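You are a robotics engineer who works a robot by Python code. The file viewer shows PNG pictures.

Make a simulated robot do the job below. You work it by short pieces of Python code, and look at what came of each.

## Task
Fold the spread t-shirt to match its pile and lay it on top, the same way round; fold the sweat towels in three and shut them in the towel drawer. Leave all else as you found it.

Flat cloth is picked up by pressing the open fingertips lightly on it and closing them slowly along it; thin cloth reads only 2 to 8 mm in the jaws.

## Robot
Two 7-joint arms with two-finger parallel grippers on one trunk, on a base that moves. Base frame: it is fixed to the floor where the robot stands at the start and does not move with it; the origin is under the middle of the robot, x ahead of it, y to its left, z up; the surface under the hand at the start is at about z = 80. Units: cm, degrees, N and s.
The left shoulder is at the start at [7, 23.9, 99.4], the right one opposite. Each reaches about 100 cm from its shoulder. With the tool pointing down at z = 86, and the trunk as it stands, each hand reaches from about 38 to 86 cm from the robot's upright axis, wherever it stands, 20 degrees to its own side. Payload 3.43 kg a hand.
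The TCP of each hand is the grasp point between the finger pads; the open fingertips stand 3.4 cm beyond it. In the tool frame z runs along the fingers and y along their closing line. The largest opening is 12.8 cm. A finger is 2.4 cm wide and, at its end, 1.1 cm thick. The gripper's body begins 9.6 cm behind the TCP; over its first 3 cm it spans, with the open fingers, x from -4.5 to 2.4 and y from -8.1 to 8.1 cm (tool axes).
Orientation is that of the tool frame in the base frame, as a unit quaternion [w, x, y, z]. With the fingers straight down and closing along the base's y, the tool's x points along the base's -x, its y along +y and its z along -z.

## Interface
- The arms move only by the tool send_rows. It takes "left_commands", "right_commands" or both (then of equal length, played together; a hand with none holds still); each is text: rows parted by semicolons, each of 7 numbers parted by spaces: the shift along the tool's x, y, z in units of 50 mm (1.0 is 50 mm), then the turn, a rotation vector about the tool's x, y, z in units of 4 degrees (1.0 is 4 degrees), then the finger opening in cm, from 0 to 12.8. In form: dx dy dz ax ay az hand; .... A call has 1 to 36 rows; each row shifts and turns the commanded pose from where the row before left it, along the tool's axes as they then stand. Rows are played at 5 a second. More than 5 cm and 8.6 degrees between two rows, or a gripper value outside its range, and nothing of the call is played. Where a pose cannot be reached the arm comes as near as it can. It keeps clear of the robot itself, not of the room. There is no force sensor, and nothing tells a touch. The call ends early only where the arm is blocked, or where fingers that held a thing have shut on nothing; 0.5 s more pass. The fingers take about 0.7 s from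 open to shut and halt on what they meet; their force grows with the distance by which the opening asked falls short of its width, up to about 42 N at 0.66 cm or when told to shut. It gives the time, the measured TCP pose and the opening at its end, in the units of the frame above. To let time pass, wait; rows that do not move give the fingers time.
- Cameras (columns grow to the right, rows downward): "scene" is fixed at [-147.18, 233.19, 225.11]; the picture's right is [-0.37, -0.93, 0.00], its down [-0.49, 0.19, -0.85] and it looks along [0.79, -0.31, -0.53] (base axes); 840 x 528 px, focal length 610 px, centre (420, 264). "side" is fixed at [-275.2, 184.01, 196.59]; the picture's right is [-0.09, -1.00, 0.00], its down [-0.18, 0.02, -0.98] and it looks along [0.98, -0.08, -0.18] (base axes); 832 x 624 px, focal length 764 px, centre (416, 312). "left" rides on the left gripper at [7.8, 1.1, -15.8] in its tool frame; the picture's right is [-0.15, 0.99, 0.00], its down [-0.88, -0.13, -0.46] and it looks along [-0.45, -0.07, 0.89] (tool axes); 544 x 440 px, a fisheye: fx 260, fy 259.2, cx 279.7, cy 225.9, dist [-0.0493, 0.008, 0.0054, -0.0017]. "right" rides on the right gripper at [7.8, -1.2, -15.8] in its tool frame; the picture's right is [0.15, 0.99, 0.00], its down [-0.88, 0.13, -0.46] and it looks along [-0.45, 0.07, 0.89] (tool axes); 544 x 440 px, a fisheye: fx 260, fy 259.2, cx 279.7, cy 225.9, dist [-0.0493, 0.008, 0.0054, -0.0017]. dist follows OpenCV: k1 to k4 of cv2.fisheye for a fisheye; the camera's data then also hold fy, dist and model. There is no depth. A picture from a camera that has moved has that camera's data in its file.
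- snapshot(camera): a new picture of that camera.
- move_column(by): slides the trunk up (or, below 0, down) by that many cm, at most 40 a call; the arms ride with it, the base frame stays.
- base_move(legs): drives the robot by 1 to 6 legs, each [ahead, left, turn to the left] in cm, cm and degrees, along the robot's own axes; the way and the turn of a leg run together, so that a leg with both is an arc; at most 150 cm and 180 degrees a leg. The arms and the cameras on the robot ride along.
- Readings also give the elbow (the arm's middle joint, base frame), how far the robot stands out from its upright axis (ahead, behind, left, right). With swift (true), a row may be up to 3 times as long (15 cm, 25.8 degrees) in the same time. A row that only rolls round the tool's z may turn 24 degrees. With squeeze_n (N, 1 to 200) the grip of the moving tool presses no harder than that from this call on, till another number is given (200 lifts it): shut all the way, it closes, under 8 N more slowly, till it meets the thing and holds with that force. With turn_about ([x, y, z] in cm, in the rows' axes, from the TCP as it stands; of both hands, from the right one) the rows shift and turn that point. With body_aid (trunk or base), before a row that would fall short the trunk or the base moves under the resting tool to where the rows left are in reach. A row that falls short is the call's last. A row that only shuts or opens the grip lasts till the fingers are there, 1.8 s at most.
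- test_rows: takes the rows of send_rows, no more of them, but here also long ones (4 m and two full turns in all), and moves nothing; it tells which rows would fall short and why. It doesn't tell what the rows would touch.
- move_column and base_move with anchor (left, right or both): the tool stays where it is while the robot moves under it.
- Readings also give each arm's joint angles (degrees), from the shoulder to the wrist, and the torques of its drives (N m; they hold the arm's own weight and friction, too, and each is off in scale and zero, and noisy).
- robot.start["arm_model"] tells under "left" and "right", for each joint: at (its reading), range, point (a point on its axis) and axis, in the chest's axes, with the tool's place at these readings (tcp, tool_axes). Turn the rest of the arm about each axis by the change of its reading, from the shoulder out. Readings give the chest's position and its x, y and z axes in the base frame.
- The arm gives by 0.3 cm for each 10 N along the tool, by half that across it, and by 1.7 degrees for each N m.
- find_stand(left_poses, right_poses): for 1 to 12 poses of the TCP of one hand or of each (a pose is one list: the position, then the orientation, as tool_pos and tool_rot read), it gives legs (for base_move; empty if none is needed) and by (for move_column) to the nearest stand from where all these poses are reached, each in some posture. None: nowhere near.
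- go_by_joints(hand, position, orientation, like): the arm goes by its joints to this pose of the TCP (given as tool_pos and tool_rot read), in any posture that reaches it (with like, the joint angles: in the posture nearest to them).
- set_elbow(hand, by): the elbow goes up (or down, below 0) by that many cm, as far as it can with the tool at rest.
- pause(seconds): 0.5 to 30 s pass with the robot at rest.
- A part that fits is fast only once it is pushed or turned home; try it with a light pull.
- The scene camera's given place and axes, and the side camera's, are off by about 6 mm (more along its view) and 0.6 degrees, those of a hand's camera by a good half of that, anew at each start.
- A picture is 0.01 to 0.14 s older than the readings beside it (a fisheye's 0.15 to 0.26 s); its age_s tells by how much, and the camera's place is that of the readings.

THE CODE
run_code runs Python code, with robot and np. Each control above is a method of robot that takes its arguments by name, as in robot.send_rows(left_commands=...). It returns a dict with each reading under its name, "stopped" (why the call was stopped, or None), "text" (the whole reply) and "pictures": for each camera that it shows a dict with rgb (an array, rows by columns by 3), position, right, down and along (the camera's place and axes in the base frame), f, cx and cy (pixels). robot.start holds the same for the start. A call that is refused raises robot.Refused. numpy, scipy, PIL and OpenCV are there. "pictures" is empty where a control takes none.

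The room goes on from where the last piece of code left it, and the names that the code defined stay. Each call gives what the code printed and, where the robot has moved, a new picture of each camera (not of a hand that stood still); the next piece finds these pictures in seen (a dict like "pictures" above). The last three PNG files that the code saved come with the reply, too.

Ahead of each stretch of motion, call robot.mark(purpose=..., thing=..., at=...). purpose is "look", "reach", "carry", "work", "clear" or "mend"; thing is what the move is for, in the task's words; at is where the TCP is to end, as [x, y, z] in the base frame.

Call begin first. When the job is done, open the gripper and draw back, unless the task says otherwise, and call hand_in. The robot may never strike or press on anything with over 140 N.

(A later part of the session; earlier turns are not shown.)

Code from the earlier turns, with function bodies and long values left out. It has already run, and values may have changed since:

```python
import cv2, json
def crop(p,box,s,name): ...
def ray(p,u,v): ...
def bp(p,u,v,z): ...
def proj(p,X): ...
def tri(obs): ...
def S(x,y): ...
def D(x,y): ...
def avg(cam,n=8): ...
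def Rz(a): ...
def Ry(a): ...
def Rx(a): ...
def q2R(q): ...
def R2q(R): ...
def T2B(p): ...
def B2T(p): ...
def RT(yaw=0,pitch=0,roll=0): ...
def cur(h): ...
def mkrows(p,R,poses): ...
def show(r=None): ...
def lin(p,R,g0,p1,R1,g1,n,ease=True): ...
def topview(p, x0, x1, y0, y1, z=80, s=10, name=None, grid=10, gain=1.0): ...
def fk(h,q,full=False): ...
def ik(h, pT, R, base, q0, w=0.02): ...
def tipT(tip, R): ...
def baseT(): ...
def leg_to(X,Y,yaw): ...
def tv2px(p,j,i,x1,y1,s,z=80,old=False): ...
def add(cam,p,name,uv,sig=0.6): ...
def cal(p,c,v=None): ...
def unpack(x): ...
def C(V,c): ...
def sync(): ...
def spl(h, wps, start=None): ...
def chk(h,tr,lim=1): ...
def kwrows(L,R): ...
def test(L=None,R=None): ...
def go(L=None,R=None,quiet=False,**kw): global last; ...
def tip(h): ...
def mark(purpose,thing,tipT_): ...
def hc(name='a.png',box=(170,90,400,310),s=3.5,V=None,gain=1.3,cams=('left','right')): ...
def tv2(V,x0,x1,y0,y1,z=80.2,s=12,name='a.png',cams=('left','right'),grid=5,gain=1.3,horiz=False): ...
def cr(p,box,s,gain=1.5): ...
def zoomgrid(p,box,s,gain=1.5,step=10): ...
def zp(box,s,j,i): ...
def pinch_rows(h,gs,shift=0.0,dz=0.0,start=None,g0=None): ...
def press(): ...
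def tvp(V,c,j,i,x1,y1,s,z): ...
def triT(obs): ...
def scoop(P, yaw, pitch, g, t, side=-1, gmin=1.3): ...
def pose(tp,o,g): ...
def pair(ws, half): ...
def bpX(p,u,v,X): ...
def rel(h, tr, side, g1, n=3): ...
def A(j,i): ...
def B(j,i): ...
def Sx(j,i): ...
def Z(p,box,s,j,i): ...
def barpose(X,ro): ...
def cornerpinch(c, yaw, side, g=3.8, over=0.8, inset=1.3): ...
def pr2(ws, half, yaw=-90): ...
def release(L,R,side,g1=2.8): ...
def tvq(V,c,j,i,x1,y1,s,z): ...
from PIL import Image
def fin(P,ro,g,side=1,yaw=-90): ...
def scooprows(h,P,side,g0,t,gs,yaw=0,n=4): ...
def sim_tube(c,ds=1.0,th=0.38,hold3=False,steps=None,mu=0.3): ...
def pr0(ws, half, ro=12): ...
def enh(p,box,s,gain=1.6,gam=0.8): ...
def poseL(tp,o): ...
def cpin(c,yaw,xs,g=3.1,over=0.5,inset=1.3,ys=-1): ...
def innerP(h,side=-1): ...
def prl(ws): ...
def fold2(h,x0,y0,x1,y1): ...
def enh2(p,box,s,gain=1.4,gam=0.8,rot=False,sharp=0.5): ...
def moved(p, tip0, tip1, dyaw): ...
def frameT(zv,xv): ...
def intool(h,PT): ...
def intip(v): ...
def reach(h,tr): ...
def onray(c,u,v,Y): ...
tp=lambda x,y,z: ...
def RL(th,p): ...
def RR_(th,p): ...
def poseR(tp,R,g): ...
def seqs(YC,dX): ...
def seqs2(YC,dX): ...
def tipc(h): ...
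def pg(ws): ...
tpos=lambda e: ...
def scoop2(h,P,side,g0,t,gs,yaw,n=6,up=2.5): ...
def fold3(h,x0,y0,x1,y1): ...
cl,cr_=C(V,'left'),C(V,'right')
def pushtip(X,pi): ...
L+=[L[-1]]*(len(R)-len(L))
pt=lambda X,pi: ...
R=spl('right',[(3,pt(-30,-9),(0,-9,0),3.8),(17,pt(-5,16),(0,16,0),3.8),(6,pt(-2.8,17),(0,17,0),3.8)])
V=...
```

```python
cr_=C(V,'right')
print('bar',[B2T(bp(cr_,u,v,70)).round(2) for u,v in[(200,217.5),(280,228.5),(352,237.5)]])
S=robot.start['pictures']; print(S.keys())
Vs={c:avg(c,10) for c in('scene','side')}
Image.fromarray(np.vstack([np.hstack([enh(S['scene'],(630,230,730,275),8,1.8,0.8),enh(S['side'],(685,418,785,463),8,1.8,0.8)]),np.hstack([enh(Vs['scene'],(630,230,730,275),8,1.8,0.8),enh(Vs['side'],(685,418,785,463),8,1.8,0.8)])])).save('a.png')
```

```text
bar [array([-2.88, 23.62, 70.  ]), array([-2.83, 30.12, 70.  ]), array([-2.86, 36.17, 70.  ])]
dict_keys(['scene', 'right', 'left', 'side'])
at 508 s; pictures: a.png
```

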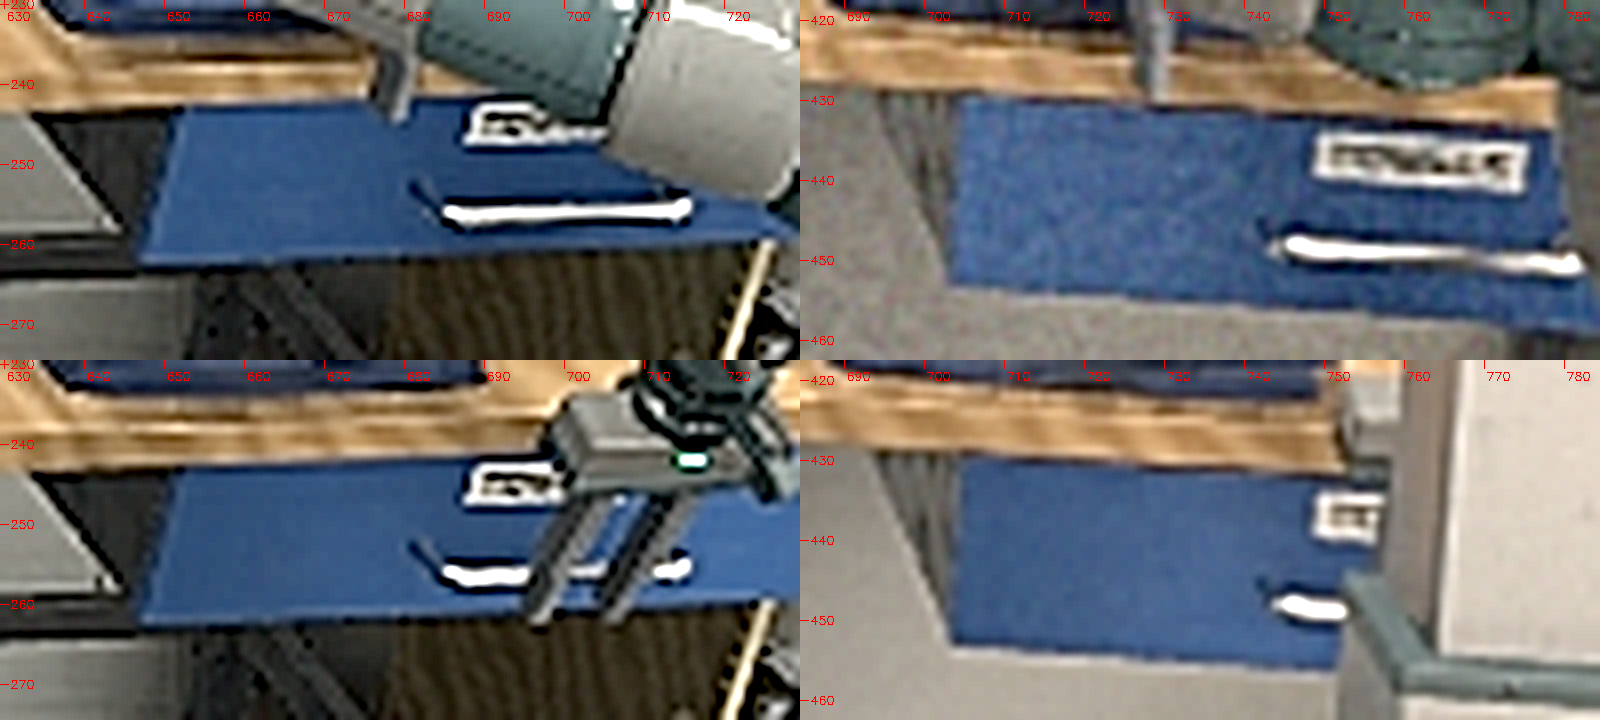

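```python
R=spl('right',[(3,(-8,29.3,69.5),(0,15,0),4.5),(8,(-15,20,88),(0,8,0),6)])
if test(None,R):
    mark('clear','towel drawer',tpos(R[-1])); go(None,R)
    V={c:avg(c,8) for c in ['left','right','scene','side']}
    print([B2T(bp(C(V,'right'),*proj(C(V,'right'),T2B([-2.85,y,70])),70)).round(2) for y in(30,)],proj(C(V,'right'),T2B([-2.85,34,70])))
    Image.fromarray(np.vstack([enh(S['scene'],(250,140,840,330),2.6,1.5,0.9),enh(V['scene'],(250,140,840,330),2.6,1.5,0.9)])).save('a.png')
    Image.fromarray(np.vstack([enh(S['side'],(310,330,832,490),3,1.5,0.9),enh(V['side'],(310,330,832,490),3,1.5,0.9)])).save('b.png')
    d=np.abs(cv2.GaussianBlur(S['scene']['rgb'].astype(float),(0,0),1)-cv2.GaussianBlur(V['scene']['rgb'].astype(float),(0,0),1)).max(2)
    Image.fromarray(np.clip(d*5,0,255).astype(np.uint8)).save('c.png')
```

```text
right 11 rows, max step [3.4 1.1]
every row is in reach
right tip [-14.95  20.14  88.01] err [0.05 0.14 0.01] rot err [-0.   0.   0.1] open 6.1 q [97.5, 35.6, -121.5, 139.7, -115.8, 70.4, -71.6] tq [21.74, -0.52, 8.23, 1.38, -0.19, 0.25, 0.05]
[array([-2.85, 30.  , 70.  ])] [351.43063244 220.51231769]
at 511 s; pictures: scene, right, side, a.png, b.png, c.png
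```

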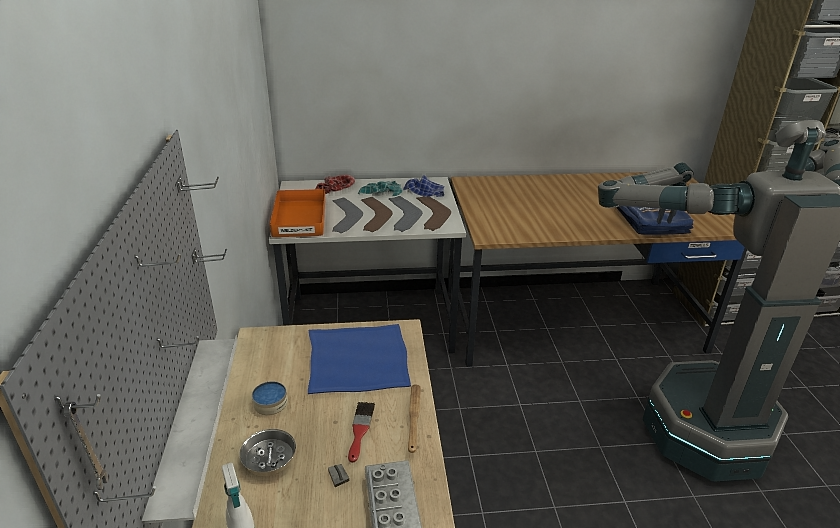

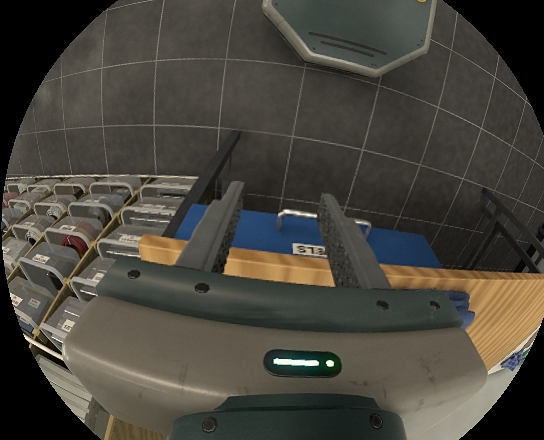

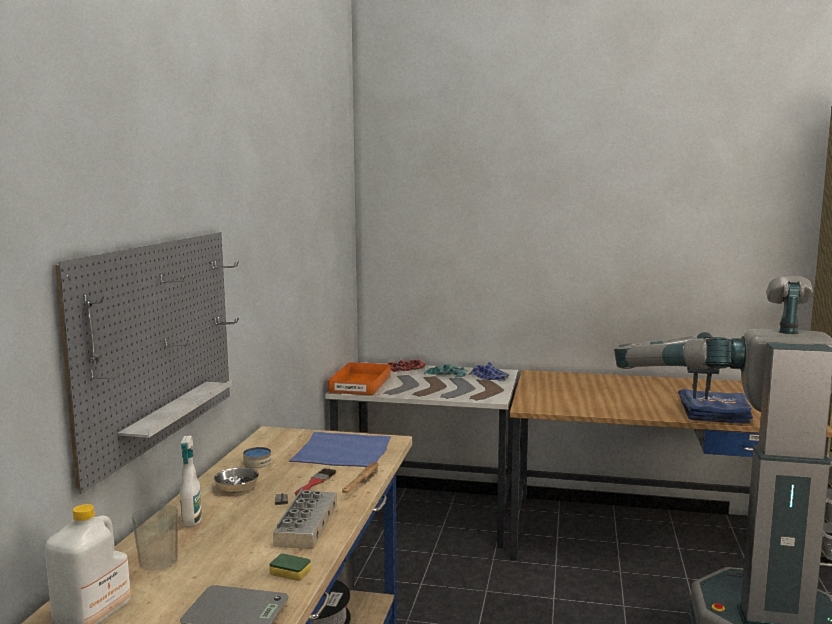

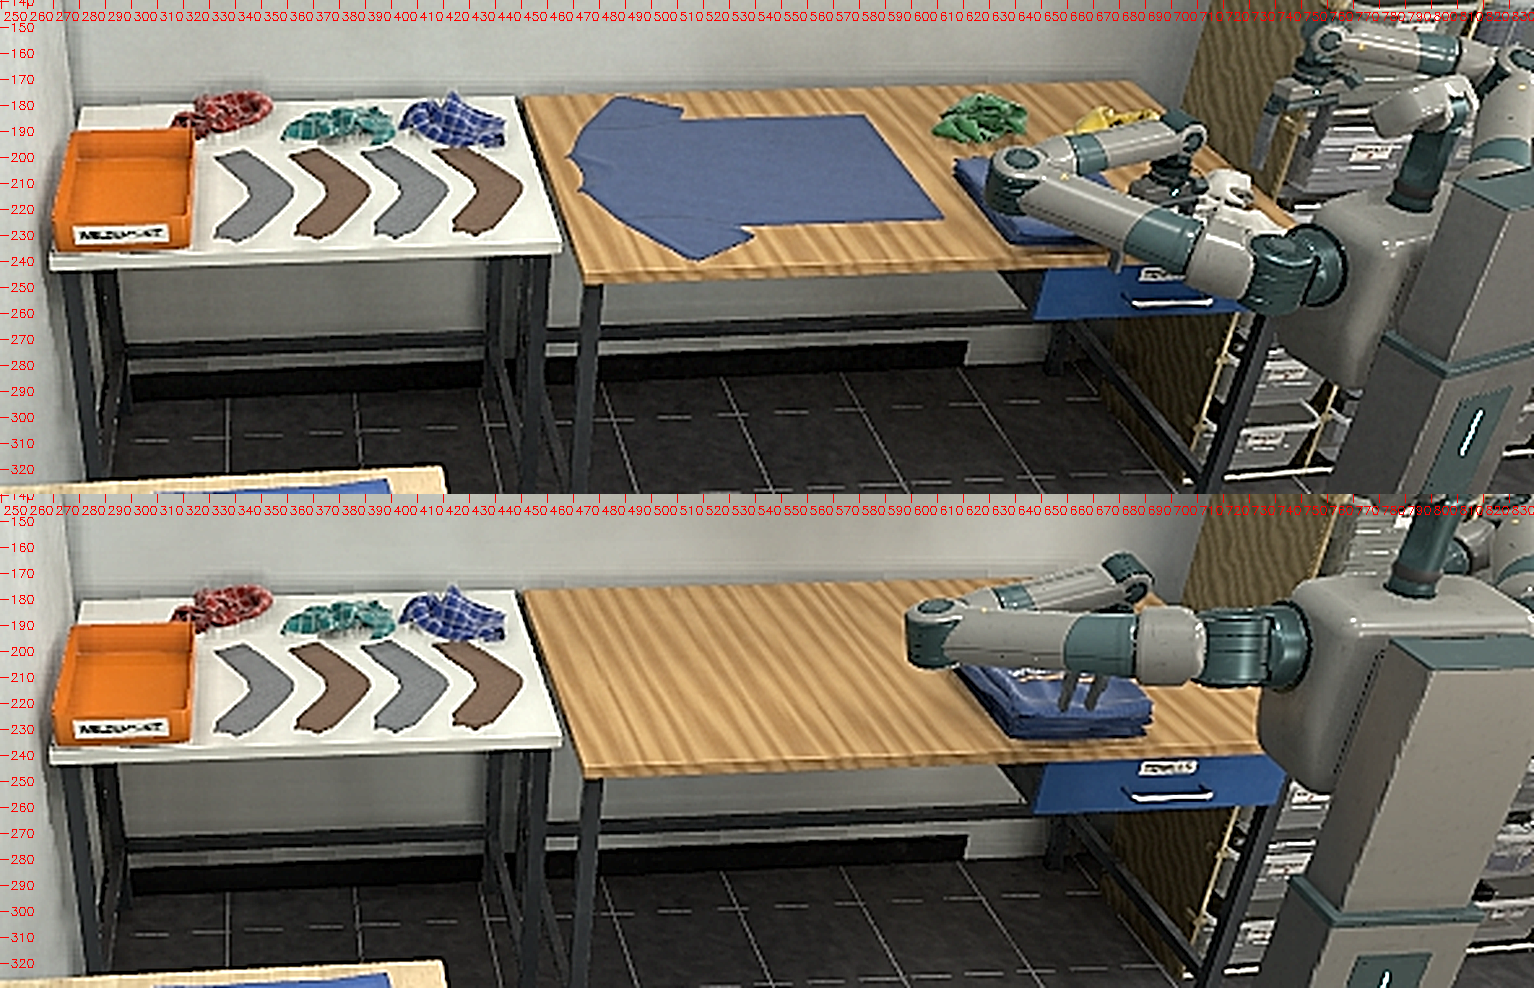

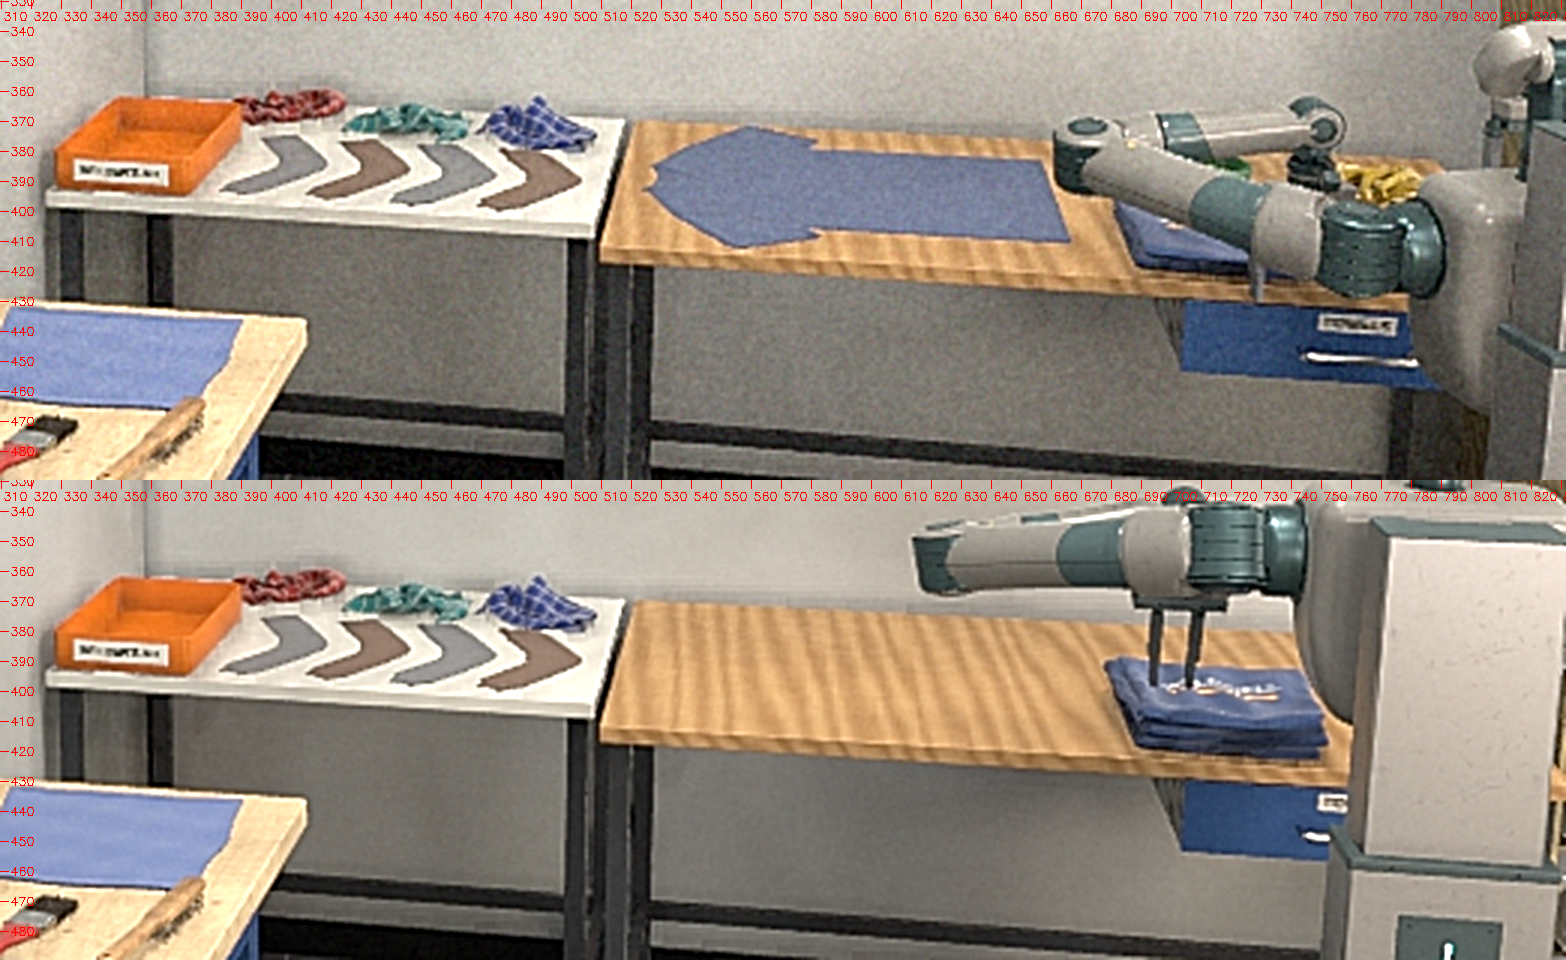

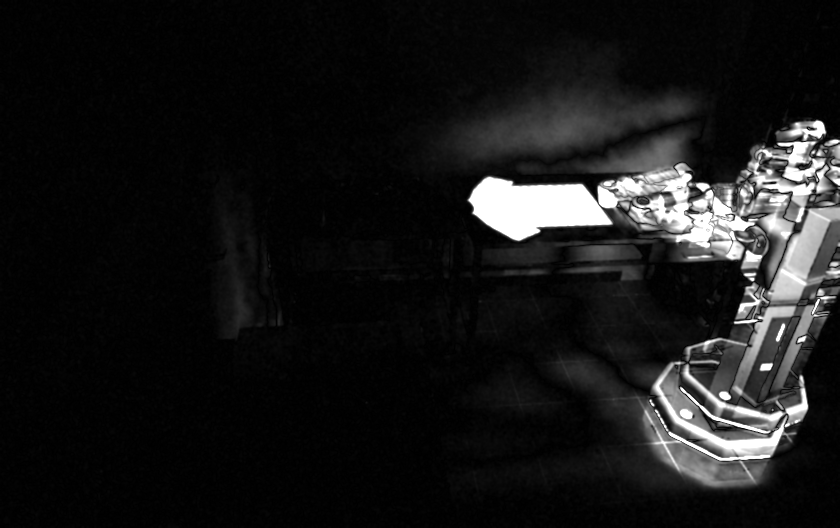

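Request:
hand_in()

```text
Handed in.
```

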